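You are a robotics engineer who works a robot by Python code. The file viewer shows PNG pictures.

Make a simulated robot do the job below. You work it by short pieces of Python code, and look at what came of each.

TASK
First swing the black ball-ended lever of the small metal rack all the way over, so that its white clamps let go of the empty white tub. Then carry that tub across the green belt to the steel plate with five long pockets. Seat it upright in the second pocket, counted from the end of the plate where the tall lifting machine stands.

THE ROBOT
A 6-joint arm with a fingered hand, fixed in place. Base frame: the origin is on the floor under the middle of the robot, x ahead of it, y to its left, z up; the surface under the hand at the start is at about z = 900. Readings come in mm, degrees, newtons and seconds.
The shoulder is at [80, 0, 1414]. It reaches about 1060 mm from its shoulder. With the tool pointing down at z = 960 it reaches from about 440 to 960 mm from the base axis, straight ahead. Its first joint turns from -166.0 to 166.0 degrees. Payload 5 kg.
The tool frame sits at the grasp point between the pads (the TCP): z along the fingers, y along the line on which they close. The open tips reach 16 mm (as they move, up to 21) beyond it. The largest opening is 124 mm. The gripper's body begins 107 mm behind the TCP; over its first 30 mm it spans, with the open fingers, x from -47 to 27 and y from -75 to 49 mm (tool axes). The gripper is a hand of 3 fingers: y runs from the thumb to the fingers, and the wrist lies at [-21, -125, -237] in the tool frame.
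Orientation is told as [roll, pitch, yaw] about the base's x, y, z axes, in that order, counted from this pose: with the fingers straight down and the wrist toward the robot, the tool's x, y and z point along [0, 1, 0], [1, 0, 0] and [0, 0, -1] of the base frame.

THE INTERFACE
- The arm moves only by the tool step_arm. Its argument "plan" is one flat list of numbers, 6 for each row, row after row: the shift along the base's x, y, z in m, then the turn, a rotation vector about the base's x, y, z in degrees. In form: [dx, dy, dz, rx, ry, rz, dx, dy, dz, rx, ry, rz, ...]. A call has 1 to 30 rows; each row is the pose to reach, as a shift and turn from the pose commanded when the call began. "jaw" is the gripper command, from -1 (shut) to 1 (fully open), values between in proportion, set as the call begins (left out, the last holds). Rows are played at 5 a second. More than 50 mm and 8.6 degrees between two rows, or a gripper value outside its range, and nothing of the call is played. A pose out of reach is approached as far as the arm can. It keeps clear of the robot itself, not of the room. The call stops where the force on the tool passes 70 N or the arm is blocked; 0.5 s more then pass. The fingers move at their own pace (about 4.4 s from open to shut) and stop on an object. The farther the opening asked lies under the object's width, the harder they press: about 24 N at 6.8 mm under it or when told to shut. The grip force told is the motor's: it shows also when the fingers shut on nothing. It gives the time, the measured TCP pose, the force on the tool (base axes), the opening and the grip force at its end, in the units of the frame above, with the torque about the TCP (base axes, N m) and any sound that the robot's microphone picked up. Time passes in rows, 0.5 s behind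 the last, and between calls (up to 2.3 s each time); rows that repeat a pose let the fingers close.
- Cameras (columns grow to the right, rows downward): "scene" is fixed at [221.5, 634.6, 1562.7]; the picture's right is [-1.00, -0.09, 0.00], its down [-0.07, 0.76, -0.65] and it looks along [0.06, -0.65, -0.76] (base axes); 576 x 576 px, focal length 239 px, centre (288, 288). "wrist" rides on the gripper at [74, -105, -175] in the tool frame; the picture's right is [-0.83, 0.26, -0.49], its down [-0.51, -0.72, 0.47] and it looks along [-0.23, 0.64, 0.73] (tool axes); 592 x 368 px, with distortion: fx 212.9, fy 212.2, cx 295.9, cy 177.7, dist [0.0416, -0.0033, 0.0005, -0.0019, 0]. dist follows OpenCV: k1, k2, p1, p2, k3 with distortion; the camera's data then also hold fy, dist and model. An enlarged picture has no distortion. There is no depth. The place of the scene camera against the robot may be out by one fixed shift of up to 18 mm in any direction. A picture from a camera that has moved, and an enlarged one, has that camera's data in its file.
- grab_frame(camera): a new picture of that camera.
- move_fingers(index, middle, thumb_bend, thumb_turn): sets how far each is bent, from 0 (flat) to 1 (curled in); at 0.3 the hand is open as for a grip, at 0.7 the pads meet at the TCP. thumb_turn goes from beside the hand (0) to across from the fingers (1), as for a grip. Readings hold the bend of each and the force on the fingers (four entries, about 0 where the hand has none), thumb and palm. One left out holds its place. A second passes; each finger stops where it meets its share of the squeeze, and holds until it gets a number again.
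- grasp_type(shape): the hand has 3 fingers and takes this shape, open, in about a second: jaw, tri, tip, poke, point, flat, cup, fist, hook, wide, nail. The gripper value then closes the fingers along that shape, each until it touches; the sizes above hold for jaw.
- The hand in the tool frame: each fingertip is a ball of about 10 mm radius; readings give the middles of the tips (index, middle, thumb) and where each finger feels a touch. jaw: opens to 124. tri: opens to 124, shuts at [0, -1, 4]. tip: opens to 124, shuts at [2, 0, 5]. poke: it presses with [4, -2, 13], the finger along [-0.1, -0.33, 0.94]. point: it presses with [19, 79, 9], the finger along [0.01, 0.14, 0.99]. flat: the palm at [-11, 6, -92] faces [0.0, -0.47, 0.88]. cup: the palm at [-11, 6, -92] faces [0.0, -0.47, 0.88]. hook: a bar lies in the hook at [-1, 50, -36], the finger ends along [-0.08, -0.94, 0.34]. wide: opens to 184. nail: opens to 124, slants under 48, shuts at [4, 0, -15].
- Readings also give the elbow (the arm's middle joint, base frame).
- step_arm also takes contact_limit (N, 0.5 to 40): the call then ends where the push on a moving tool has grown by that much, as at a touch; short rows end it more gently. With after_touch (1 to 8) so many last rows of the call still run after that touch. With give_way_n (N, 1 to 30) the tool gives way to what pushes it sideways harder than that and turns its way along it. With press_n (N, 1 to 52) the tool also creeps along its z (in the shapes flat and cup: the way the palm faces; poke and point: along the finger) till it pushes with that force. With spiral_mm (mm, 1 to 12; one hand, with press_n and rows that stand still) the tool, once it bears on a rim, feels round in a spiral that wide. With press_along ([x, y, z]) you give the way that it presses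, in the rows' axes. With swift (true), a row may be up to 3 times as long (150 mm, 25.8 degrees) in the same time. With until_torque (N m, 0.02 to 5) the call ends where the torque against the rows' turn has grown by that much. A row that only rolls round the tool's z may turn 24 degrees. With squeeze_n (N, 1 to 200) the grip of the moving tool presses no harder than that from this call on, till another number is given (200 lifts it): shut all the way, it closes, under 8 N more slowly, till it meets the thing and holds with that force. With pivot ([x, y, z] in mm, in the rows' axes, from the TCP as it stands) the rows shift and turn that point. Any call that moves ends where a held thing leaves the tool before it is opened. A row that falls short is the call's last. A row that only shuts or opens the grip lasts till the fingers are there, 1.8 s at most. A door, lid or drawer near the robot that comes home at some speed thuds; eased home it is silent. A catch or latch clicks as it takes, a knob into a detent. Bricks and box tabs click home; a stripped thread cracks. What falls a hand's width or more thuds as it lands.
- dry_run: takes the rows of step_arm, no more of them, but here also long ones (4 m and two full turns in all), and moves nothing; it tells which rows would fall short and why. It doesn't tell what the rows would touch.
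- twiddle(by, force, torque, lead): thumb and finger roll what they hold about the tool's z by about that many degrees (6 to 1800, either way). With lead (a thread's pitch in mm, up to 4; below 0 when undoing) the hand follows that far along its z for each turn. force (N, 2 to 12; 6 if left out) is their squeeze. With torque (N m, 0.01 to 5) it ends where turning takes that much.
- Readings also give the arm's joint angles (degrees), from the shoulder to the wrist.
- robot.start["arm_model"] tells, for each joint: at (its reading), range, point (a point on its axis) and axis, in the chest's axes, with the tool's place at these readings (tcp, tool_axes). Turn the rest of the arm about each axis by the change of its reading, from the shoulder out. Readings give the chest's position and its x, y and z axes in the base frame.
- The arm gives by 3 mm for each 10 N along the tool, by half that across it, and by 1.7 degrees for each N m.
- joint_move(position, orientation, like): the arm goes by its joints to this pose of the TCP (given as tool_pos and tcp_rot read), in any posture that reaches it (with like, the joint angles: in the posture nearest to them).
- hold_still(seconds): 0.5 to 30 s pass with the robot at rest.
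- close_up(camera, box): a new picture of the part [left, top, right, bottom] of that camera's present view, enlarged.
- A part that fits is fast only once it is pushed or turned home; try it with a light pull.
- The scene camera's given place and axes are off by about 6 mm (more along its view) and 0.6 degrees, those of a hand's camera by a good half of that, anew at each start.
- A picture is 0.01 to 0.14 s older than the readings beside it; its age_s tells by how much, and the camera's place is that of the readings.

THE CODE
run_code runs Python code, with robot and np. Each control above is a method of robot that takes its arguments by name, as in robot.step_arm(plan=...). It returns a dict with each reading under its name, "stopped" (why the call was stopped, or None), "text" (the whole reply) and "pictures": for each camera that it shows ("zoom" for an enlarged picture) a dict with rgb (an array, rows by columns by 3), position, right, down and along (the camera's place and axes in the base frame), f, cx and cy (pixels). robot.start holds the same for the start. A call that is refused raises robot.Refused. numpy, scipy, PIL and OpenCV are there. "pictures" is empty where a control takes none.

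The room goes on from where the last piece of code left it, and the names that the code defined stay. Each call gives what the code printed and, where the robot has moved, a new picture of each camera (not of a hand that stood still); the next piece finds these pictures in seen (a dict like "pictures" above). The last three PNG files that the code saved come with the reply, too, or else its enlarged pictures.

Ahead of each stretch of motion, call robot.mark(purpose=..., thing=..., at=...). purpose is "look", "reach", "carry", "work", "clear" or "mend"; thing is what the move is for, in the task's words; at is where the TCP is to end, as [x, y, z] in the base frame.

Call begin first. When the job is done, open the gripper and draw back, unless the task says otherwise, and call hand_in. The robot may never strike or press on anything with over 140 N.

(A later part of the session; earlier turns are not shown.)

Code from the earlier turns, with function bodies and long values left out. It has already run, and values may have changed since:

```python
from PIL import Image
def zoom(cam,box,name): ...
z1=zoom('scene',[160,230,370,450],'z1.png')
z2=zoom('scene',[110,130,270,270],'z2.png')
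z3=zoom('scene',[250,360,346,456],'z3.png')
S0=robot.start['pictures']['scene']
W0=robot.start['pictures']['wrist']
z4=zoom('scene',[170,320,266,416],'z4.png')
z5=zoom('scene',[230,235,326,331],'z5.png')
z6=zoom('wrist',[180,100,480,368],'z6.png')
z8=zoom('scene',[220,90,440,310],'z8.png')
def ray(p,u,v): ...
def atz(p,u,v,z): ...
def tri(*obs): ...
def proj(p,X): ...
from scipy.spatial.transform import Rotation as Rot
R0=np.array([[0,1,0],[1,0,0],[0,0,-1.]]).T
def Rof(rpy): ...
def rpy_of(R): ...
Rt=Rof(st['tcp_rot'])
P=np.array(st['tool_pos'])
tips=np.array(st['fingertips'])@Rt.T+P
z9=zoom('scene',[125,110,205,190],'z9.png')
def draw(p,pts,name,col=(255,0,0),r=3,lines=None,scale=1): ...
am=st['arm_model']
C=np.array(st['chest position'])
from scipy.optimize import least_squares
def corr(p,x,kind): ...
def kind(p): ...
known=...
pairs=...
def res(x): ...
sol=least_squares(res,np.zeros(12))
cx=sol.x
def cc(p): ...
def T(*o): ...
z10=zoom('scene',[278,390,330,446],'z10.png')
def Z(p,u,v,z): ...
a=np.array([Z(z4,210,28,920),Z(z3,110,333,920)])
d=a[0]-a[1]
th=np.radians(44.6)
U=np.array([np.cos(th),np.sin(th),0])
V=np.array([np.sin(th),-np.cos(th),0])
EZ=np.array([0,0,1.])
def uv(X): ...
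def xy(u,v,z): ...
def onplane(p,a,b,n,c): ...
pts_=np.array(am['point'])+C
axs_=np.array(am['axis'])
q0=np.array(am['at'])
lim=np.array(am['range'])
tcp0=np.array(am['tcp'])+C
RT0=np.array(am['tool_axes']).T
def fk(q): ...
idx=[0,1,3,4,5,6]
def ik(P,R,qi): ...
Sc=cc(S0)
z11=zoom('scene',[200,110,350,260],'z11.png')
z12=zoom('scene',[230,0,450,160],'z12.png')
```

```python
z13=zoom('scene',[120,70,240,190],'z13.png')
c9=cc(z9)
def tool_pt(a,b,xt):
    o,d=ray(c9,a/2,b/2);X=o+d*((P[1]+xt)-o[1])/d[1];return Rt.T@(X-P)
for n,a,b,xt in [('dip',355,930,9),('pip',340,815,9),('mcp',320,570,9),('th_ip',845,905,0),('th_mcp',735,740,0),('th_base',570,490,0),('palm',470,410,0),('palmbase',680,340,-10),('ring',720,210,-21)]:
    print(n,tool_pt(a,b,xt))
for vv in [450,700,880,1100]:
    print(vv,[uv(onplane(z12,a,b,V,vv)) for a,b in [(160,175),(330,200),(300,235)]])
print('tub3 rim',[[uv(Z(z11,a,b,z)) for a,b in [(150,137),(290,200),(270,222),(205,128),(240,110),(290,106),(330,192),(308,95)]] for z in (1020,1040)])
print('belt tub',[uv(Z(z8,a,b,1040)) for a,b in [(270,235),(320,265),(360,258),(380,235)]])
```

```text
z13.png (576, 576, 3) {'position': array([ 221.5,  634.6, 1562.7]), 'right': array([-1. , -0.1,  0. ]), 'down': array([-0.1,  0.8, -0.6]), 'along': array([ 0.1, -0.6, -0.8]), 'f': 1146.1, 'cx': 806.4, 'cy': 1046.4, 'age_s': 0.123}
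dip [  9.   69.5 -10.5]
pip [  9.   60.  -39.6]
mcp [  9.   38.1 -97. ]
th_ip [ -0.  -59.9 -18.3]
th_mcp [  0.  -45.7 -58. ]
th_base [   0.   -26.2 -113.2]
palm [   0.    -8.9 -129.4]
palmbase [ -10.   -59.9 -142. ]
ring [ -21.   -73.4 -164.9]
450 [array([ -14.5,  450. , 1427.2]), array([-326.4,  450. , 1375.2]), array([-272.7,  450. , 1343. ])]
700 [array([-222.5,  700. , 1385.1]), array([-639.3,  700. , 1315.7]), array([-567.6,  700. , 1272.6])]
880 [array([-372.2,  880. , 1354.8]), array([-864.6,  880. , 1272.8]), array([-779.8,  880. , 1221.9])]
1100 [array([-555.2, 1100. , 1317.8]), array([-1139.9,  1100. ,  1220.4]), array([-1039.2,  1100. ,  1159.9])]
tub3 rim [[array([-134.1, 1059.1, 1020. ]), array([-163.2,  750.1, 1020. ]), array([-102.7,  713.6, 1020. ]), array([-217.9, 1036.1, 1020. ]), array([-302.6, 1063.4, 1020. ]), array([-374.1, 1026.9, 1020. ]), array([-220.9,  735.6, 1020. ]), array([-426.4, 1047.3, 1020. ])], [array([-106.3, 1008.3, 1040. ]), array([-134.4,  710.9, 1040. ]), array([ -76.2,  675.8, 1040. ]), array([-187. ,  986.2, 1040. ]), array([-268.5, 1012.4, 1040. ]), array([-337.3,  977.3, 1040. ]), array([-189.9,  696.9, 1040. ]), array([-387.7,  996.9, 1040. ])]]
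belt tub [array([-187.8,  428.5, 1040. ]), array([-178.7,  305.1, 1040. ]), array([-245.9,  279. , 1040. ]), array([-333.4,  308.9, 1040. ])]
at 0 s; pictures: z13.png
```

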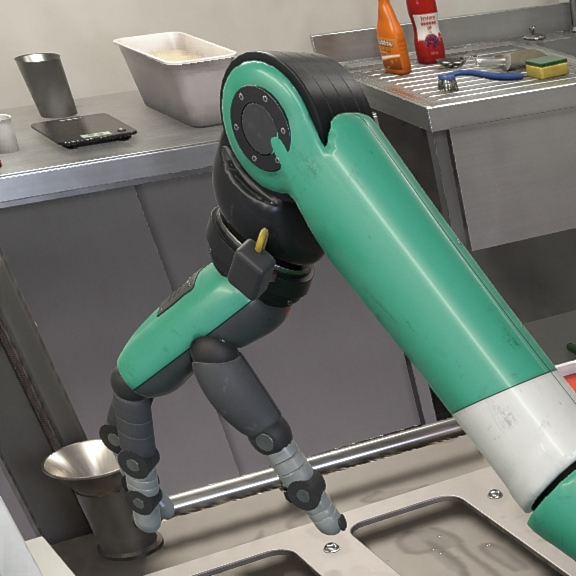

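```python
from scipy.interpolate import CubicSpline, PchipInterpolator
HS=[((9,71,4),11),((-16,72,5),11),((0,-72,2),11),((-3,62,-40),27),((-3,50,-70),27),((-3,38,-97),32),((0,-60,-18),15),((0,-46,-58),18),((0,-35,-88),21),((0,-26,-113),22),((-8,5,-120),34),((-10,-30,-140),38),((-21,-72,-167),43),((-21,-95,-197),45),((74,-105,-175),26),((80,-120,-200),18)]
def spheres(q,HS=HS):
    p,R,J=fk(q);S=[];N=[]
    for t in np.linspace(.4,1,7): S.append((*(J[1]+(J[3]-J[1])*t),52));N.append('upper%.1f'%t)
    for t in np.linspace(.08,1,12): S.append((*(J[3]+(J[5]-J[3])*t),43 if t<.95 else 52));N.append('fore%.1f'%t)
    for c,r in HS: S.append((*(p+R@np.array(c,float)),r));N.append(str(c))
    return np.array(S),N
BOX={'board':([365,-60,900],[400,190,1170]),'tub':([392,-180,880],[568,188,1040]),'cylL':([230,-30,870],[380,70,1000]),'cylR':([560,-50,870],[720,50,1000]),'rail':([-800,265,850],[380,320,985]),'belt':([-1500,280,700],[950,1200,920]),'lift':([470,640,900],[900,1200,2200]),'full':([-700,690,900],[0,1090,1030]),'belttubs':([-900,290,900],[-165,670,1040]),'filler':([-500,300,1340],[0,600,2000]),'filler2':([-700,600,1300],[-130,900,2000])}
def clear(q,HS=HS,skip=()):
    S,N=spheres(q,HS);c=uv(S[:,:3]);best=(1e9,)
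    for n,(lo,hi) in BOX.items():
        if n in skip: continue
        d=np.linalg.norm(np.maximum(np.maximum(np.array(lo)-c,c-np.array(hi)),0),axis=1)-S[:,3]
        i=d.argmin()
        if d[i]<best[0]: best=(round(float(d[i])),n,N[i])
    return best
def Rz(a): return Rot.from_rotvec(EZ*np.radians(a)).as_matrix()
def Rax(ax,a): return Rot.from_rotvec(np.array(ax)*np.radians(a)).as_matrix()
def ori(yaw,tilt=0,out=0):
    # tilt: about the closing line, wrist to the +x(tool) side ; out: fingers pitched away from the wrist
    return Rz(yaw)@Rax([1,0,0],-tilt)@Rax([0,1,0],-out)@R0
def mkpath(W,step=40,rstep=6.5,ease=True):
    W=np.array(W,float)
    s=np.r_[0,np.cumsum(np.maximum(np.linalg.norm(np.diff(W[:,:3],axis=0),axis=1),np.linalg.norm(np.diff(W[:,3:],axis=0),axis=1)*step/rstep))]
    sp=CubicSpline(s,W,bc_type='natural') if len(W)>2 else PchipInterpolator(s,W)
    D=sp(np.linspace(0,s[-1],600))
    c=np.r_[0,np.cumsum(np.maximum(np.linalg.norm(np.diff(D[:,:3],axis=0),axis=1)/step,np.linalg.norm(np.diff(D[:,3:],axis=0),axis=1)/rstep))]
    n=int(np.ceil(c[-1]+(2 if ease else 0)))
    w=np.ones(n)
    if ease:
        w=np.minimum(1,np.minimum(np.arange(1,n+1),np.arange(n,0,-1))/3)
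    cs=np.cumsum(w)/w.sum()*c[-1]
    E=np.stack([np.interp(cs,c,D[:,k]) for k in range(6)],1)
    return [(xy(*e[:3]),ori(*e[3:])) for e in E]
def check(path,q,HS=HS,skip=(),every=1):
    for i,(p,R) in enumerate(path):
        q,e=ik(p,R,q)
        if i%every==0 or i==len(path)-1 or e>1: print(i,uv(p),q[idx],round(e,1),clear(q,HS,skip))
    return q
def rows(path,cmd):
    out=[]
    for p,R in path: out+=list((p-cmd[0])/1000)+list(np.degrees(Rot.from_matrix(R@cmd[1].T).as_rotvec()))
    return [float(x) for x in out]
cmd=(P.copy(),Rt.copy())
print(uv(ori(44.6,25)[:,2])*100)
W1=[[*uv(P),0,0,0],[440,430,1185,10,0,14],[515,200,1230,28,3,24],[540,20,1215,38,10,22],[535,-150,1135,43,20,11],[522,-270,1020,44.6,25,0]]
path1=mkpath(W1,step=45)
q1=check(path1,q0)
print(robot.dry_run(plan=rows(path1,cmd))['text'])
```

```text
[ -0.   42.3 -90.6]
0 [ 385.8  664.9 1134.5] [  22.9   41.2   96.3   14.3 -101.7  -15.8] 0.0 (15, 'lift', '(-3, 62, -40)')
1 [ 391.1  636.9 1140.2] [  21.7   38.5  102.4   14.8 -103.4  -14.6] 0.0 (10, 'lift', '(9, 71, 4)')
2 [ 399.4  594.9 1148.7] [  19.7   34.9  110.7   15.2 -105.5  -12.7] 0.0 (1, 'lift', '(9, 71, 4)')
3 [ 408.2  553.1 1157.4] [  17.4   31.7  118.2   15.5 -107.2  -10.9] 0.0 (22, 'lift', '(-16, 72, 5)')
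4 [ 417.8  511.5 1166.3] [  14.7   28.9  124.9   15.5 -108.6   -9.2] 0.0 (31, 'rail', 'upper1.0')
5 [ 428.4  470.2 1175.6] [  11.5   26.5  130.9   15.2 -109.7   -7.6] 0.0 (26, 'rail', 'upper1.0')
6 [ 440.2  429.3 1185.2] [   7.8   24.6  136.2   14.7 -110.5   -6.2] 0.0 (28, 'rail', 'upper1.0')
7 [ 453.4  388.9 1195.1] [   3.6   23.2  140.6   13.9 -111.    -5.1] 0.0 (35, 'rail', 'upper1.0')
8 [ 467.4  348.8 1204.9] [  -1.2   22.1  144.2   12.8 -111.2   -4.2] 0.0 (45, 'rail', 'upper1.0')
9 [ 481.6  308.5 1213.9] [  -6.5   21.6  147.    11.1 -111.4   -3.7] 0.7 (57, 'rail', 'upper1.0')
10 [ 495.4  267.8 1221.7] [ -12.1   22.6  147.     9.3 -111.8   -3.5] 13.1 (48, 'cylL', 'upper1.0')
11 [ 508.   226.5 1227.5] [ -18.6   23.5  147.     6.2 -112.2   -3.6] 22.3 (35, 'cylL', 'upper1.0')
12 [ 518.7  184.4 1230.9] [ -26.    24.1  147.     1.5 -112.5   -4.1] 28.3 (18, 'cylL', 'upper1.0')
13 [ 527.2  141.6 1231.4] [ -34.3   24.2  147.    -4.8 -112.6   -4.9] 30.6 (2, 'cylL', 'upper1.0')
14 [ 533.6   98.5 1228.7] [ -43.    23.7  147.   -12.  -112.3   -5.7] 28.2 (-4, 'cylL', 'upper1.0')
15 [ 537.9   55.5 1222.7] [ -51.6   22.6  147.   -19.2 -111.5   -6.3] 20.6 (-8, 'cylL', 'upper1.0')
16 [ 540.3   13.  1213.2] [ -59.6   21.   147.   -25.5 -110.6   -6.5] 7.7 (-13, 'cylL', 'upper1.0')
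17 [ 540.9  -28.5 1200. ] [ -66.9   20.2  145.   -31.3 -110.1   -6.1] 0.0 (-15, 'cylL', 'upper1.0')
18 [ 540.1  -68.8 1183.3] [ -73.6   20.5  140.7  -36.9 -109.9   -4.9] 0.0 (-12, 'cylL', 'upper1.0')
19 [ 538.2 -107.4 1163.1] [ -79.2   20.8  135.5  -41.4 -109.9   -2.7] 0.0 (-4, 'cylL', 'upper1.0')
20 [ 535.5 -143.9 1139.4] [ -83.8   21.3  129.6  -44.5 -110.     0.3] 0.0 (7, 'cylL', 'upper1.0')
21 [ 532.4 -178.1 1112.5] [ -87.4   21.9  123.4  -46.4 -110.1    4.1] 0.0 (18, 'cylL', 'upper1.0')
22 [ 529.1 -210.  1082.9] [ -90.3   22.6  116.7  -47.  -110.1    8.6] 0.0 (28, 'cylL', 'upper1.0')
23 [ 525.6 -240.4 1051.8] [ -92.6   23.7  109.7  -46.9 -110.    13.4] 0.0 (38, 'cylL', 'upper1.0')
24 [ 523.2 -260.2 1030.7] [ -94.    24.6  104.6  -46.4 -109.7   16.7] 0.0 (45, 'cylL', 'upper1.0')
25 [ 522. -270. 1020.] [ -94.6   25.2  102.   -46.  -109.6   18.4] 0.0 (50, 'cylL', 'upper1.0')
would fall short: row 11, 12, 13, 14, 15, 16, 17, 18, 19, 20, 21, 22, 23, 24, 25, 26 (row 11: joint 3 at its end (1 is at the shoulder); short by 44.0 mm and 4.0 degrees; another posture of the arm reaches the last pose)
fingertips at the last pose, as now bent (base frame): [[228.0, 614.0, 1013.0], [245.0, 598.0, 1023.0], [132.0, 508.0, 1019.0]]
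at 0 s; pictures: scene, wrist
```

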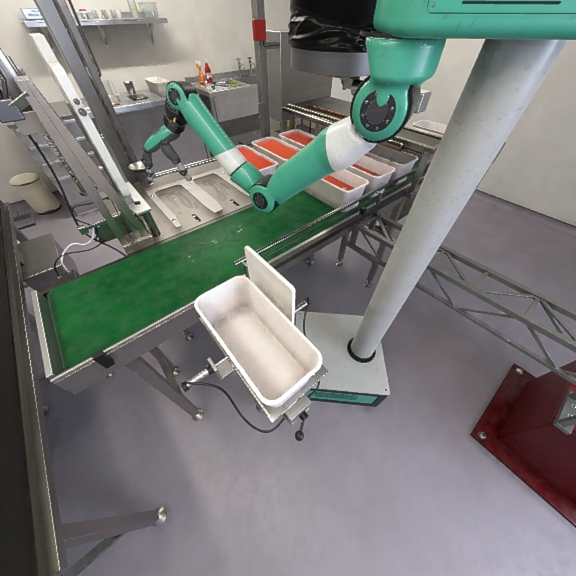

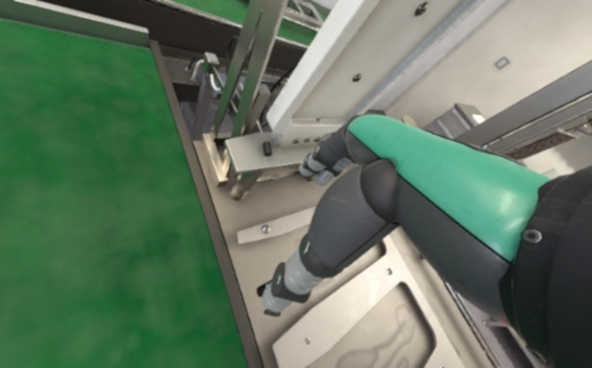

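```python
for z in [900,920,940,960,980]:
    print(z,'Lcap',uv(Z(z5,470,400,z)),'Rcap',uv(Z(z4,92,408,z)),'rod',uv(Z(z4,350,220,z)),uv(Z(z4,275,272,z)),'Lbody',uv(Z(z5,392,450,z)))
```

```text
900 Lcap [245.4  38.3 900. ] Rcap [687.4  34.2 900. ] rod [555.4  38.5 900. ] [595.5  38.3 900. ] Lbody [301.7  40.2 900. ]
920 Lcap [256.4  28.2 920. ] Rcap [684.8  24.2 920. ] rod [556.9  28.3 920. ] [595.7  28.1 920. ] Lbody [310.9  30.  920. ]
940 Lcap [267.3  18.  940. ] Rcap [682.2  14.1 940. ] rod [558.3  18.1 940. ] [596.  18. 940.] Lbody [320.2  19.7 940. ]
960 Lcap [278.3   7.8 960. ] Rcap [679.7   4.1 960. ] rod [559.8   8.  960. ] [596.2   7.8 960. ] Lbody [329.5   9.5 960. ]
980 Lcap [289.3  -2.3 980. ] Rcap [677.1  -5.9 980. ] rod [561.3  -2.2 980. ] [596.5  -2.4 980. ] Lbody [338.7  -0.7 980. ]
at 0 s; pictures: none, as the robot has not moved
```

```python
import time
BOX['cylL']=([265,-20,930],[380,30,995]);BOX['hoseL']=([265,-220,800],[450,0,975]);BOX['cylR']=([560,-30,870],[700,40,995]);BOX['board']=([365,-50,900],[395,170,1155]);BOX['lift']=([480,640,900],[900,1200,2200]);BOX['tub']=([392,-178,880],[566,188,1030])
An=axs_/np.maximum(np.linalg.norm(axs_,axis=1,keepdims=True),1e-9)
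def fkb(Q):
    n=len(Q);R=np.tile(np.eye(3),(n,1,1));t=np.zeros((n,3));J=[]
    for i in range(7):
        J.append(R@pts_[i]+t)
        if i==2: continue
        Ri=Rot.from_rotvec(np.radians(Q[:,i]-q0[i])[:,None]*An[i]).as_matrix()
        t=np.einsum('nij,nj->ni',R,pts_[i]-Ri@pts_[i])+t;R=R@Ri
    return R@tcp0+t,R@RT0,np.stack(J,1)
def clearb(Q,HS=HS,skip=()):
    p,R,J=fkb(Q)
    ta=np.linspace(.4,1,7);tb=np.linspace(.08,1,12)
    c=np.concatenate([J[:,1,None]+(J[:,3]-J[:,1])[:,None]*ta[:,None],J[:,3,None]+(J[:,5]-J[:,3])[:,None]*tb[:,None],p[:,None]+np.einsum('nij,kj->nki',R,np.array([h[0] for h in HS],float))],1)
    r=np.r_[[52]*7,[43]*11,52,[h[1] for h in HS]];c=uv(c);out=[]
    for n,(lo,hi) in BOX.items():
        if n in skip: continue
        e=np.maximum(np.array(lo)-c,c-np.array(hi))
        out.append(np.linalg.norm(np.maximum(e,0),axis=2)+np.minimum(e.max(2),0)-r)
    return np.min(out,0),p,R
from scipy.special import comb
def optpath(qa,qb,margin=45,HS=HS,skip=(),init=None,deg=6,n=40):
    t=np.linspace(0,1,n);B=np.stack([comb(deg,k)*t**k*(1-t)**(deg-k) for k in range(deg+1)],1)
    def Qof(x):
        Q=np.zeros((n,7));Q[:,idx]=B@np.vstack([qa[idx],x.reshape(-1,6),qb[idx]]);return Q
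    d0=clearb(np.array([qa,qb]),HS,skip)[0]
    m=np.minimum(margin,np.minimum(d0[0]+t[:,None]*200,d0[1]+(1-t[:,None])*200))
    def f(x):
        Q=Qof(x);d,p,R=clearb(Q,HS,skip)
        dr=Rot.from_matrix(R[1:]@R[:-1].transpose(0,2,1)).as_rotvec()
        ql=np.maximum(0,np.maximum(lim[idx,0]+7-Q[:,idx],Q[:,idx]-lim[idx,1]+7))
        return np.r_[np.diff(p,axis=0).ravel(),250*dr.ravel(),2*np.diff(Q,axis=0).ravel(),4*np.maximum(0,m-d).ravel(),20*ql.ravel()]
    x0=np.linspace(qa[idx],qb[idx],deg+1)[1:-1] if init is None else init
    s=least_squares(f,np.ravel(x0),max_nfev=60)
    return Qof(s.x),s.cost
def resample(p,R,step=42,rstep=6.5,e0=True,e1=True):
    from scipy.spatial.transform import Slerp
    dr=np.degrees(Rot.from_matrix(R[1:]@R[:-1].transpose(0,2,1)).magnitude())
    c=np.r_[0,np.cumsum(np.maximum(np.linalg.norm(np.diff(p,axis=0),axis=1)/step,dr/rstep)+1e-9)]
    n=1
    while True:
        w=np.ones(n)
        if e0: w=np.minimum(w,np.arange(1,n+1)/3)
        if e1: w=np.minimum(w,np.arange(n,0,-1)/3)
        if w.sum()>=c[-1]: break
        n+=1
    cs=np.minimum(np.cumsum(w)/w.sum()*c[-1],c[-1])
    Rs=Slerp(c,Rot.from_matrix(R))(cs).as_matrix()
    return [(np.array([np.interp(s,c,p[:,k]) for k in range(3)]),Rs[i]) for i,s in enumerate(cs)]
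for yaw,tilt,out in [(44.6,15,0),(44.6,20,10),(44.6,10,10)]:
    for pos in [(525,-265,1060),(520,-240,925),(485,-240,940),(450,-240,925)]:
        q,e=ik(xy(*pos),ori(yaw,tilt,out),q1);print(yaw,tilt,out,pos,q[idx],round(e,1),clear(q))
qb,e=ik(xy(530,-262,1030),ori(44.6,15,5),q1)
t0=time.time();Q,cst=optpath(q0,qb);print(cst,time.time()-t0)
p_,R_,_=fkb(Q);path1=resample(p_,R_,step=45)
check(path1,q0)
print(robot.dry_run(plan=rows(path1[:30],cmd))['text'])
```

```text
44.6 15 0 (525, -265, 1060) [ -91.    25.7  110.8  -38.6 -112.1   18.5] 0.0 (48, 'hoseL', 'upper1.0')
44.6 15 0 (520, -240, 925) [-89.3  13.4 105.3 -35.1 -97.1  28.3] 0.0 (8, 'hoseL', '(0, -72, 2)')
44.6 15 0 (485, -240, 940) [ -92.4   11.2  110.9  -36.6 -101.4   28.6] 0.0 (8, 'hoseL', '(0, -72, 2)')
44.6 15 0 (450, -240, 925) [ -95.9    7.5  113.3  -37.8 -102.1   31.8] 0.0 (8, 'hoseL', '(0, -72, 2)')
44.6 20 10 (525, -265, 1060) [ -95.3   21.4  112.6  -47.4 -104.    17.2] 0.0 (58, 'hoseL', 'upper1.0')
44.6 20 10 (520, -240, 925) [-93.8   9.7 105.7 -44.9 -90.2  29.7] 0.0 (4, 'hoseL', '(0, -72, 2)')
44.6 20 10 (485, -240, 940) [-97.3   7.6 111.  -46.5 -94.6  29.7] 0.0 (4, 'hoseL', '(0, -72, 2)')
44.6 20 10 (450, -240, 925) [-101.2    4.2  112.7  -48.   -95.9   33.2] 0.0 (4, 'hoseL', '(0, -72, 2)')
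44.6 10 10 (525, -265, 1060) [ -92.4   18.9  117.8  -39.5 -102.2   22.5] 0.0 (57, 'hoseL', 'upper1.0')
44.6 10 10 (520, -240, 925) [-90.6   6.4 110.9 -37.6 -86.2  33.5] 0.0 (6, 'hoseL', '(0, -72, 2)')
44.6 10 10 (485, -240, 940) [-94.2   4.2 116.1 -39.3 -90.5  34. ] 0.0 (6, 'hoseL', '(0, -60, -18)')
44.6 10 10 (450, -240, 925) [-98.2   0.5 117.9 -41.2 -91.2  37.9] 0.0 (6, 'hoseL', '(0, -60, -18)')
22577.153873062256 2.573451042175293
0 [ 377.3  669.  1133.7] [  23.    40.7   97.2   12.2 -101.5  -15.6] 0.0 (35, 'lift', '(-3, 62, -40)')
1 [ 367.6  652.1 1142.2] [  21.7   38.   104.     8.2 -102.8  -14.5] 0.0 (46, 'lift', '(-3, 62, -40)')
2 [ 363.6  622.6 1163.1] [  18.2   35.3  113.     0.6 -105.2  -13.7] 0.0 (51, 'lift', '(-3, 62, -40)')
3 [ 372.1  586.6 1186.7] [  12.7   33.6  120.6   -7.8 -107.5  -13.5] 0.0 (44, 'lift', '(-3, 62, -40)')
4 [ 389.   548.4 1199.8] [   6.7   31.6  126.2  -14.6 -108.3  -13.4] 0.0 (43, 'rail', 'upper1.0')
5 [ 409.6  509.7 1199.2] [   0.9   28.8  130.4  -19.2 -107.5  -12.7] 0.0 (41, 'rail', 'upper1.0')
6 [ 429.9  472.1 1188.9] [  -4.5   25.2  133.4  -21.9 -105.8  -11.3] 0.0 (48, 'rail', 'upper1.0')
7 [ 448.1  434.7 1174.5] [  -9.6   21.4  135.7  -23.8 -103.7   -9.6] 0.0 (58, 'board', 'fore0.4')
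8 [ 463.9  396.6 1159.2] [ -14.7   17.7  137.6  -25.4 -101.7   -7.6] 0.0 (48, 'board', 'fore0.5')
9 [ 477.6  357.3 1144.8] [-20.   14.2 139.  -27.2 -99.9  -5.4] 0.0 (44, 'board', 'fore0.6')
10 [ 488.9  316.5 1132.6] [-25.8  11.2 140.2 -29.4 -98.6  -3.2] 0.0 (43, 'board', 'fore0.6')
11 [ 498.3  274.7 1122.7] [-32.    8.7 141.1 -32.1 -97.7  -1. ] 0.0 (41, 'board', 'fore0.7')
12 [ 505.8  231.9 1115.8] [-38.7   6.9 141.6 -35.4 -97.4   1.2] 0.0 (40, 'board', 'fore0.7')
13 [ 511.7  188.4 1112. ] [-45.8   5.8 141.7 -39.  -97.6   3.2] 0.0 (41, 'board', 'fore0.7')
14 [ 516.1  144.6 1110.8] [-52.9   5.5 141.4 -42.8 -98.4   5.1] 0.0 (41, 'board', 'fore0.7')
15 [ 518.9  100.7 1112.1] [-59.9   6.  140.7 -46.6 -99.7   6.8] 0.0 (42, 'board', 'fore0.7')
16 [ 520.3   56.8 1114.6] [ -66.6    7.1  139.5  -50.  -101.2    8.3] 0.0 (45, 'board', 'fore0.7')
17 [ 520.4   12.8 1117.6] [ -72.7    8.7  138.   -52.9 -102.9    9.6] 0.0 (50, 'board', 'fore0.7')
18 [ 519.7  -31.1 1120.1] [ -78.2   10.8  136.   -54.8 -104.6   10.8] 0.0 (49, 'board', '(0, -72, 2)')
19 [ 518.9  -75.1 1121.3] [ -82.8   13.1  133.6  -55.5 -106.2   12.1] 0.0 (54, 'cylL', 'upper1.0')
20 [ 519.5 -119.1 1118.9] [ -86.4   15.6  130.5  -54.6 -107.5   13.3] 0.0 (52, 'cylL', 'upper1.0')
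21 [ 523.1 -162.1 1110.7] [ -88.7   18.   126.6  -51.6 -108.1   14.8] 0.0 (50, 'tub', '(0, -72, 2)')
22 [ 529.7 -201.3 1092.3] [ -89.5   19.8  121.9  -46.6 -107.6   16.7] 0.0 (43, 'tub', '(0, -72, 2)')
23 [ 534.6 -233.7 1063.2] [ -89.9   20.6  116.7  -41.6 -106.1   19. ] 0.0 (49, 'hoseL', 'upper1.0')
24 [ 532.6 -252.7 1041. ] [ -90.9   20.6  113.2  -40.  -104.9   20.6] 0.0 (51, 'hoseL', 'upper1.0')
25 [ 530. -262. 1030.] [ -91.8   20.6  111.4  -39.9 -104.2   21.4] 0.0 (51, 'hoseL', '(0, -72, 2)')
every row is in reach
fingertips at the last pose, as now bent (base frame): [[238.0, 616.0, 1030.0], [256.0, 599.0, 1036.0], [144.0, 508.0, 1023.0]]
at 0 s; pictures: scene, wrist
```

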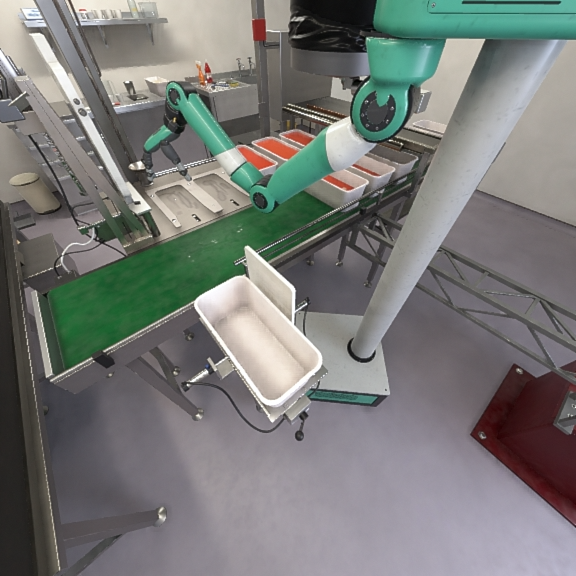

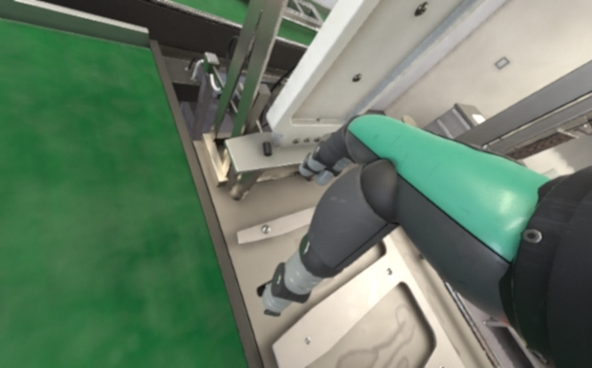

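```python
camT=Rt.T@(W0['position']-P);camR=Rt.T@np.stack([W0['right'],W0['down'],W0['along']],1)
def wcam(p,R):
    c=dict(W0);c['position']=p+R@camT;c['right'],c['down'],c['along']=(R@camR).T;return c
X=[xy(387,155,1142),xy(395,185,1020),xy(563,185,1020),xy(563,-175,1020),xy(395,-175,1020),xy(520,-240,925),xy(485,-210,870)]
for i,(p,R) in enumerate(path1):
    c=wcam(p,R);c.pop('dist')
    print(i,rpy_of(R),np.round(proj(c,np.array(X))).astype(int).tolist())
```

```text
0 [-1.4 -0.8 -1.4] [[976, -21], [8471, -2835], [-2767, 247], [1127, 105], [909, -10], [1289, -9], [1644, -161]]
1 [-4.2 -2.5 -3.9] [[894, -10], [4551, -1456], [-5294, 292], [971, 113], [817, 6], [1080, 20], [1305, -90]]
2 [-9.  -5.3 -6.7] [[824, -17], [3402, -1130], [-39424, 1145], [825, 119], [722, 21], [895, 46], [1037, -34]]
3 [-13.3  -8.4  -8.3] [[803, -53], [3910, -1558], [-211937, 9008], [743, 121], [661, 25], [793, 58], [900, -10]]
4 [-15.9 -11.2  -8.3] [[822, -112], [10006, -5155], [-6431, 589], [705, 123], [628, 26], [745, 63], [839, -1]]
5 [-17.2 -13.5  -6.8] [[867, -192], [-5557, 3815], [-1992, 344], [693, 129], [610, 29], [728, 69], [818, 5]]
6 [-17.6 -15.1  -4.5] [[952, -317], [-1546, 1466], [-879, 267], [699, 140], [603, 35], [730, 77], [822, 9]]
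7 [-17.5 -16.2  -1.8] [[1158, -596], [-651, 929], [-415, 232], [719, 153], [602, 40], [747, 86], [847, 11]]
8 [-17.3 -16.9   1. ] [[2328, -2119], [-262, 692], [-169, 215], [757, 169], [609, 43], [780, 93], [897, 8]]
9 [-17.1 -17.4   3.8] [[-861, 2017], [-52, 563], [-21, 207], [818, 189], [623, 44], [834, 100], [978, -1]]
10 [-17.1 -17.8   6.7] [[75, 796], [76, 485], [77, 204], [922, 217], [647, 41], [919, 105], [1118, -21]]
11 [-17.2 -18.1   9.6] [[264, 551], [160, 437], [144, 205], [1122, 261], [682, 32], [1062, 109], [1373, -66]]
12 [-17.6 -18.4  12.6] [[340, 453], [216, 406], [193, 209], [1636, 358], [740, 12], [1335, 108], [1970, -182]]
13 [-18.1 -18.7  15.5] [[377, 406], [256, 387], [229, 215], [5668, 1035], [841, -33], [2057, 84], [4809, -778]]
14 [-18.6 -19.1  18.3] [[398, 382], [284, 376], [255, 223], [-1747, -171], [1059, -142], [8854, -251], [-4617, 1260]]
15 [-19.  -19.4  21. ] [[409, 370], [304, 370], [275, 232], [-469, 53], [1838, -562], [-2178, 330], [-1154, 530]]
16 [-19.1 -19.6  23.4] [[417, 364], [321, 368], [292, 240], [-140, 120], [-5527, 3509], [-702, 266], [-508, 403]]
17 [-19.  -19.6  25.8] [[424, 363], [335, 367], [306, 249], [11, 155], [-542, 767], [-294, 254], [-234, 355]]
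18 [-18.6 -19.2  28.1] [[432, 365], [348, 369], [320, 257], [98, 178], [-108, 536], [-103, 252], [-83, 330]]
19 [-18.  -18.4  30.6] [[442, 371], [362, 373], [334, 265], [156, 194], [54, 456], [9, 253], [13, 317]]
20 [-17.1 -16.8  33.4] [[459, 384], [378, 382], [351, 275], [201, 207], [141, 421], [84, 254], [81, 308]]
21 [-16.1 -14.3  36.7] [[484, 408], [399, 398], [371, 288], [239, 219], [198, 410], [139, 257], [132, 304]]
22 [-14.9 -11.   40.3] [[525, 448], [426, 424], [397, 304], [274, 229], [242, 416], [182, 260], [173, 303]]
23 [-14.1  -7.4  43.6] [[581, 501], [458, 454], [426, 321], [309, 237], [283, 430], [218, 261], [206, 302]]
24 [-14.5  -5.5  45.2] [[614, 528], [475, 469], [442, 329], [331, 239], [313, 437], [239, 260], [225, 300]]
25 [-15.1  -4.8  45.9] [[625, 537], [482, 473], [449, 333], [343, 239], [328, 438], [250, 258], [234, 299]]
at 0 s; pictures: none, as the robot has not moved
```

```python
LOG=[]
def go(path,show=True,**kw):
    global cmd,last,qc
    r=robot.step_arm(plan=rows(path,cmd),**kw);last=r;LOG.append(r);qc=np.array(r['joint angles'])
    if r['stopped']: cmd=(np.array(r['tool_pos']),Rof(r['tcp_rot']))
    else: cmd=(path[-1][0].copy(),path[-1][1].copy())
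    if show: print(r['text']);print('uv',uv(r['tool_pos']),'cmd',uv(cmd[0]),rpy_of(cmd[1]),'F uv',uv(r['contact_force']))
    return r
k=int(np.argmin(np.abs(uv(p_)[:,1]+165)))
pa=resample(p_[:k+1],R_[:k+1],step=45)
print(len(pa),uv(pa[-1][0]))
robot.mark(purpose='reach',thing='black ball-ended lever',at=xy(520,-240,925).tolist())
r=go(pa,jaw=0.0)
Wa=robot.grab_frame(camera='wrist')['pictures']['wrist']
def up(p,name,s=2,g=1.0,box=None):
    im=Image.fromarray(p['rgb'])
    if box: im=im.crop(box)
    im.resize((im.width*s,im.height*s),Image.BICUBIC).point(lambda v:int(255*(v/255)**g)).save(name)
up(Wa,'wa.png')
ra=r
za=zoom('scene',[150,250,300,400],'za.png')
zp=zoom('scene',[165,135,285,235],'zp.png');up(zp,'zp.png')
```

```text
23 [ 522.1 -154.9 1113. ]
clock: 5.1
tool_pos: [262.7, 476.7, 1112.1]
tcp_rot: [-16.4, -15.0, 36.0]
contact_force: [0.4, -0.6, -0.1]
torque: [0.0, 0.0, 0.0]
gripper_width: 61.4
grasp_force: 0.1
shape: jaw
bend: [0.5, 0.5, 0.5, 1.0]
finger forces: [0.1, 0.0, 0.0, 0.0, 0.1, 0.1]
fingertips: [[8.0, 42.2, 5.2], [-16.3, 39.7, 4.5], [0.4, -42.3, 3.4]]
joint angles: [-88.7, 17.4, 0.0, 127.1, -52.5, -107.8, 15.0]
elbow: [86.1, 162.5, 1029.4]
joints allow a turn about the tool's z of: [30.0, -50.0]
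chest position: [-1.4, 1.0, 1411.6]
chest axes: [[1.0, 0.0, 0.0], [0.0, 1.0, 0.0001], [0.0, -0.0001, 1.0]]
uv [ 521.8 -155.  1112.1] cmd [ 522.1 -154.9 1113. ] [-16.3 -14.8  36.1] F uv [-0.1  0.7 -0.1]
za.png (576, 576, 3) {'position': array([ 221.5,  634.6, 1562.7]), 'right': array([-1. , -0.1,  0. ]), 'down': array([-0.1,  0.8, -0.6]), 'along': array([ 0.1, -0.6, -0.8]), 'f': 916.9, 'cx': 529.9, 'cy': 145.9, 'age_s': 0.126}
zp.png (576, 576, 3) {'position': array([ 221.5,  634.6, 1562.7]), 'right': array([-1. , -0.1,  0. ]), 'down': array([-0.1,  0.8, -0.6]), 'along': array([ 0.1, -0.6, -0.8]), 'f': 1146.1, 'cx': 590.4, 'cy': 782.4, 'age_s': 0.126}
at 5 s; pictures: scene, wrist, wa.png, za.png, zp.png
```

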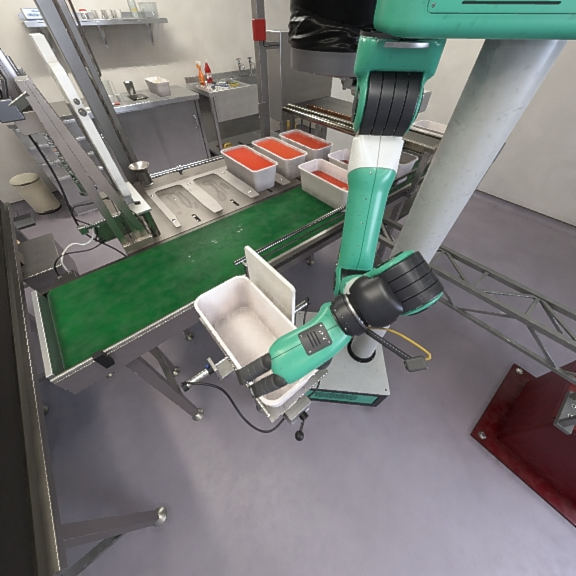

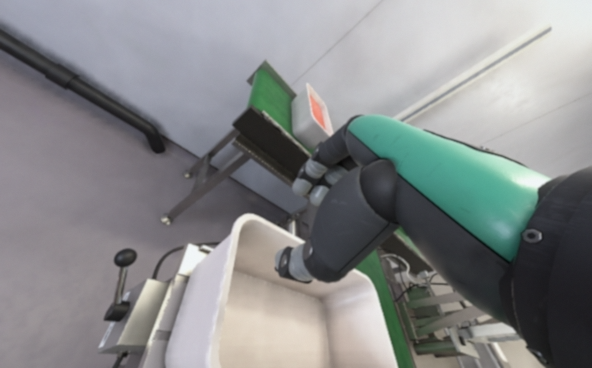

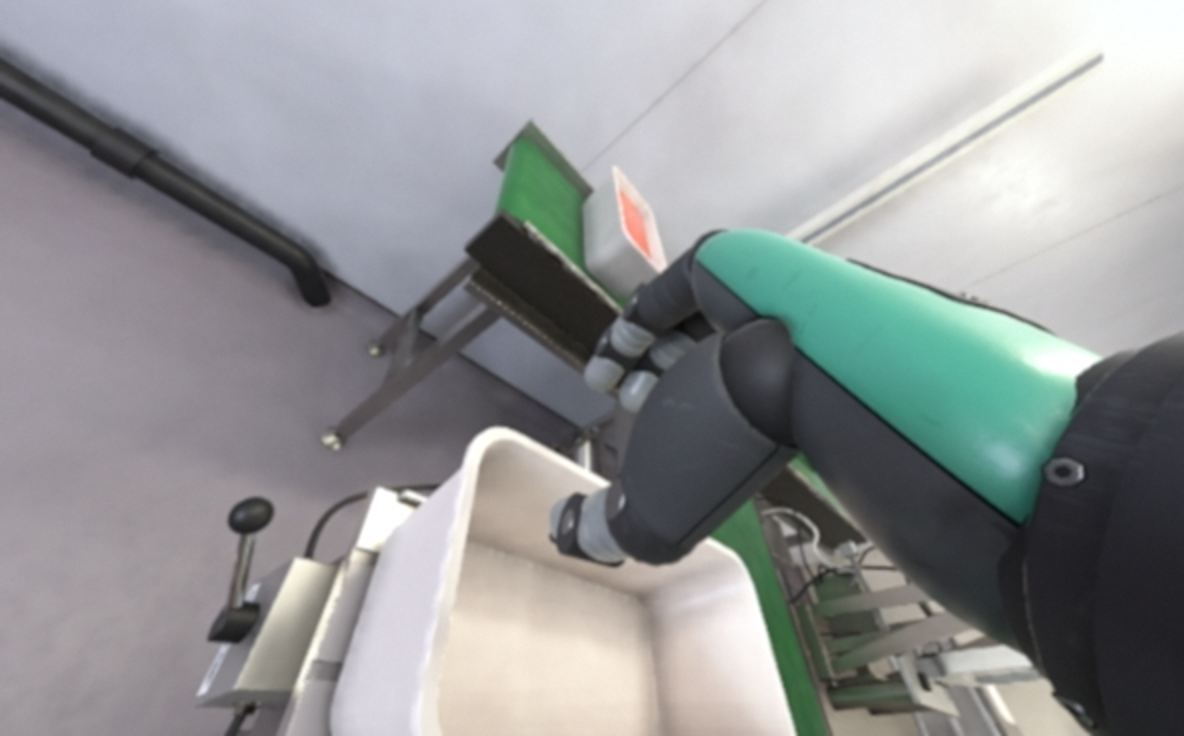

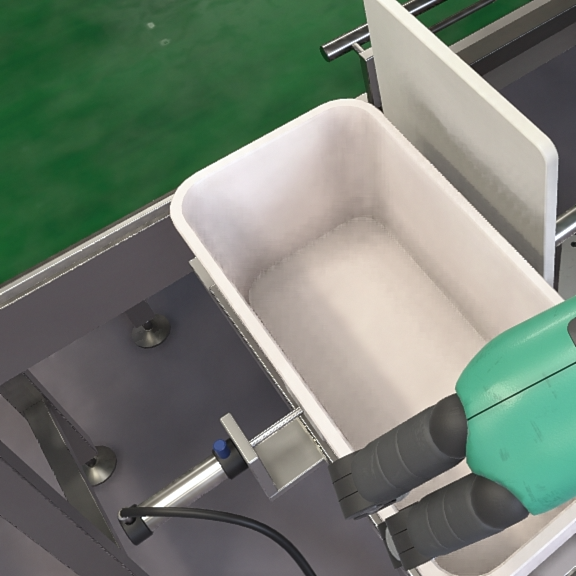

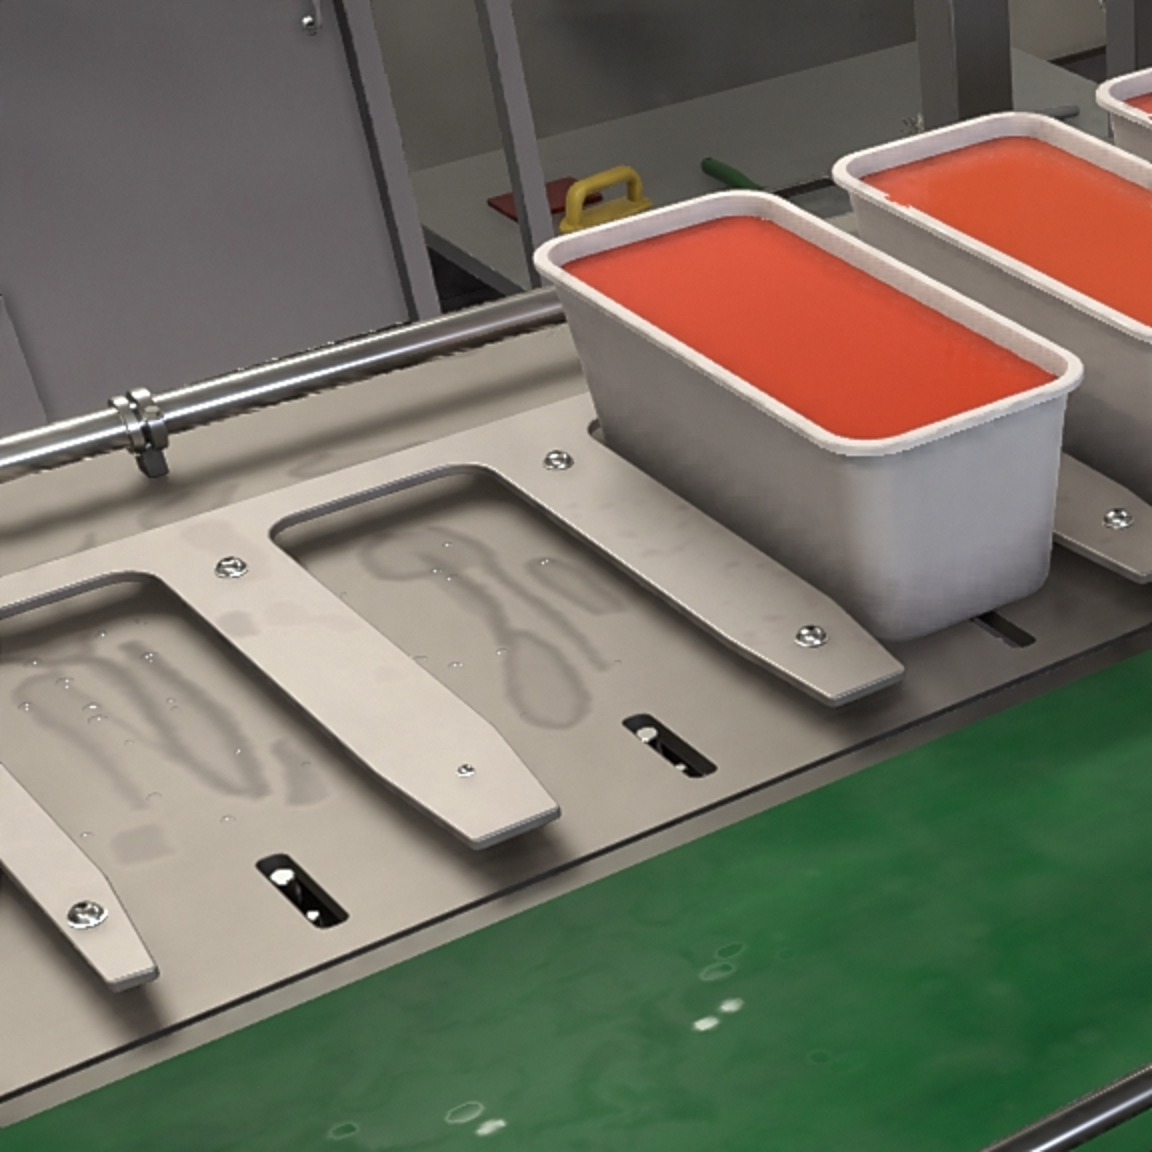

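```python
wb=zoom('wrist',[70,235,230,368],'wb.png');up(wb,'wb.png',g=0.8)
wc=zoom('wrist',[160,200,410,368],'wc.png');up(wc,'wc.png',g=1.6)
zh=zoom('scene',[225,320,321,416],'zh.png');up(zh,'zh.png',g=0.8)
```

```text
wb.png (373, 592, 3) {'position': array([  79.1,  490.7, 1226.8]), 'right': array([ 0.4, -0.5,  0.8]), 'down': array([-0.1, -0.9, -0.5]), 'along': array([ 0.9,  0.1, -0.4]), 'f': 613.2, 'cx': 697.7, 'cy': -158.1, 'age_s': 0.111}
wc.png (373, 592, 3) {'position': array([  79.1,  490.7, 1226.8]), 'right': array([ 0.4, -0.5,  0.8]), 'down': array([-0.1, -0.9, -0.5]), 'along': array([ 0.9,  0.1, -0.4]), 'f': 486.7, 'cx': 318.9, 'cy': -50.2, 'age_s': 0.111}
zh.png (576, 576, 3) {'position': array([ 221.5,  634.6, 1562.7]), 'right': array([-1. , -0.1,  0. ]), 'down': array([-0.1,  0.8, -0.6]), 'along': array([ 0.1, -0.6, -0.8]), 'f': 1432.6, 'cx': 378.0, 'cy': -192.0, 'age_s': 0.126}
at 5 s; pictures: wb.png, wc.png, zh.png
```

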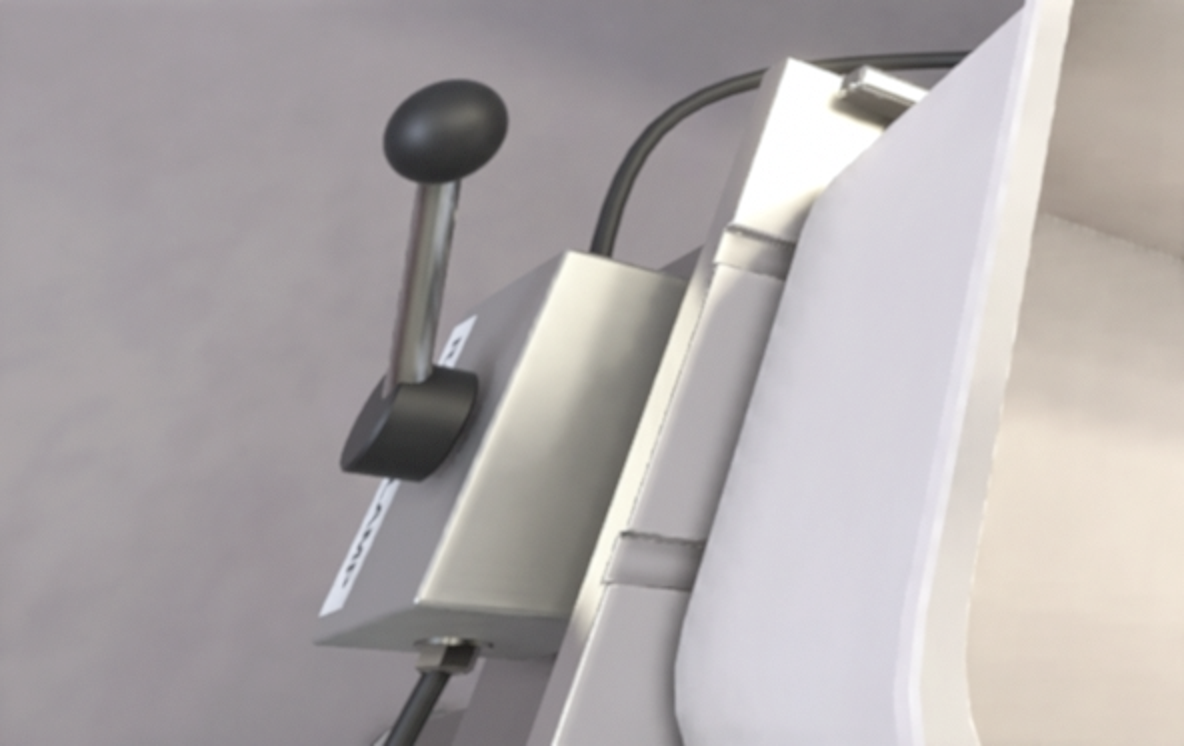

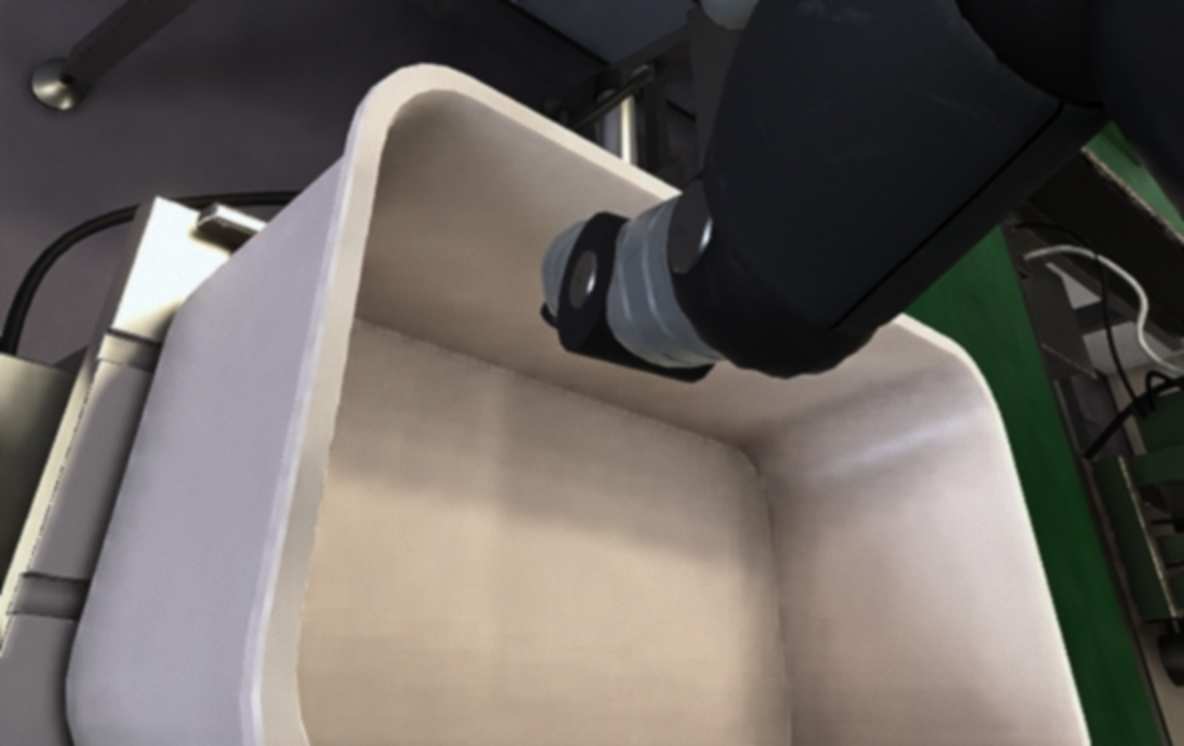

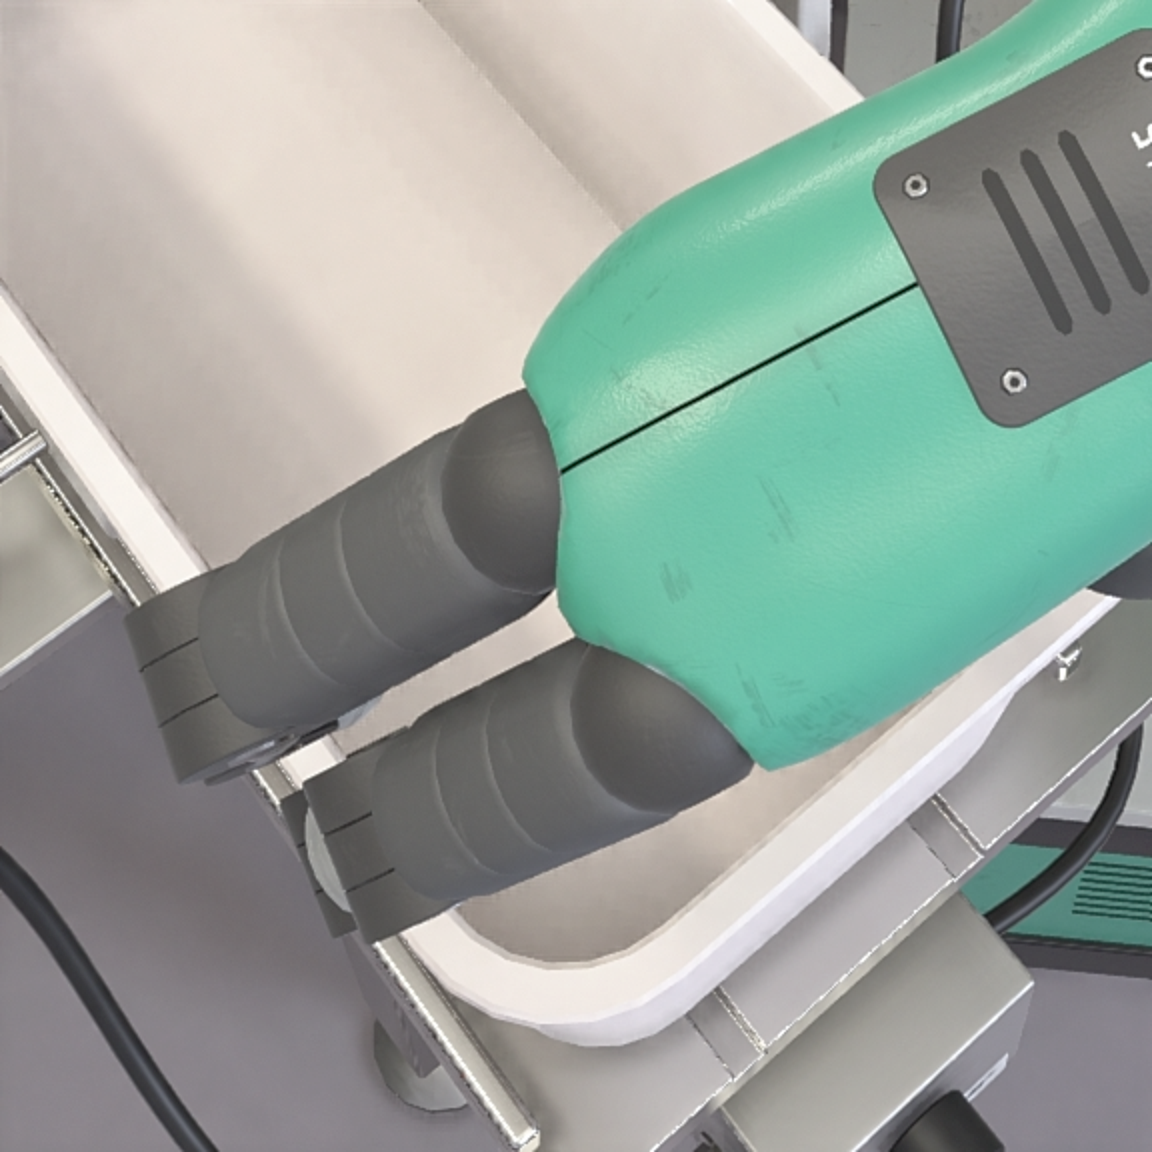

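```python
def h(p,a,b): return (p,a/2,b/2)
new={'ball':[h(z10,482,941),h(wb,447,131)],'boxa':[h(z10,312,625),h(wb,568,251)],'boxb':[h(z10,722,244),h(wb,416,601)],'rackc':[(z3,133,374),h(wb,789,58)],'lab1':[h(z10,336,709),h(wb,455,326)],'lab2':[h(z10,680,366),h(wb,340,610)],'slot1':[h(z10,263,362),h(wb,715,265)],'slot2':[h(z10,587,70),h(wb,622,533)],'boxlow':[h(z10,693,368),h(wb,313,642)]}
for n,o in new.items(): X,e=T(*o);print(n,uv(X),e)
pairs.update(new)
sol=least_squares(res,cx,loss='soft_l1');cx=sol.x;print(np.round(cx,2).tolist(),sol.cost)
for n,o in pairs.items(): X,e=T(*o);print(n,uv(X),e)
print('hub face',[ (uv(X),e) for X,e in [T(h(z10,616,585),h(wb,371,422))]])
print('rod root',[ (uv(X),e) for X,e in [T(h(z10,565,603),h(wb,409,382))]])
B=T(*pairs['ball'])[0];c=cc(z10);print('ball r',48/c['f']*((B-c['position'])@c['along']))
```

```text
ball [ 525.7 -236.6  907.7] [1.9, 1.9]
boxa [ 517.2 -197.1  884.8] [1.6, 1.6]
boxb [ 450.2 -197.5  887.7] [1.5, 1.5]
rackc [ 559.2 -178.   924.1] [1.4, 1.4]
lab1 [ 513.6 -198.4  827.2] [1.6, 1.6]
lab2 [ 454.1 -198.1  841.5] [1.9, 1.9]
slot1 [ 509.  -178.   923.5] [1.5, 1.5]
slot2 [ 458.2 -178.3  925.8] [1.3, 1.3]
boxlow [ 450.1 -197.5  828.9] [2.2, 2.2]
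[3.94, -2.49, -16.25, 0.31, -0.12, -0.04, -0.58, 0.28, 0.8, -0.32, 0.04, -0.06] 7.6675554931225935
A [416.9 750.2 922.9] [0.8, 0.8]
C [ 220.6 1026.1  921.7] [0.1, 0.1]
E [220.2 749.3 923. ] [0.1, 0.1]
D [   8.9 1036.2  917.1] [0.1, 0.1]
tip1a [429.9 695.1 920.6] [1.1, 1.1]
tip1b [408.5 692.  919.9] [0.1, 0.1]
tip2a [245.6 694.3 918.8] [1.1, 1.1]
shelf [ 543.9  675.9 1043.2] [0.9, 0.9]
shelf2 [ 491.6  676.7 1042.9] [0.3, 0.3]
ball [ 526.  -234.8  907. ] [0.0, 0.0]
boxa [ 517.5 -195.2  883.3] [0.1, 0.1]
boxb [ 450.4 -195.1  883.8] [0.2, 0.2]
rackc [ 559.4 -176.3  923.4] [0.1, 0.1]
lab1 [ 513.8 -196.4  825.7] [0.3, 0.3]
lab2 [ 454.2 -195.8  837.8] [0.0, 0.0]
slot1 [ 509.4 -175.9  921.5] [0.0, 0.0]
slot2 [ 458.5 -175.8  922.1] [0.1, 0.1]
boxlow [ 450.2 -195.   825. ] [0.3, 0.3]
hub face [(array([ 482.6, -212.6,  862.9]), [0.1, 0.1])]
rod root [(array([ 489.7, -210.6,  868.2]), [0.2, 0.2])]
ball r 10.741521805462305
at 5 s; pictures: none, as the robot has not moved
```

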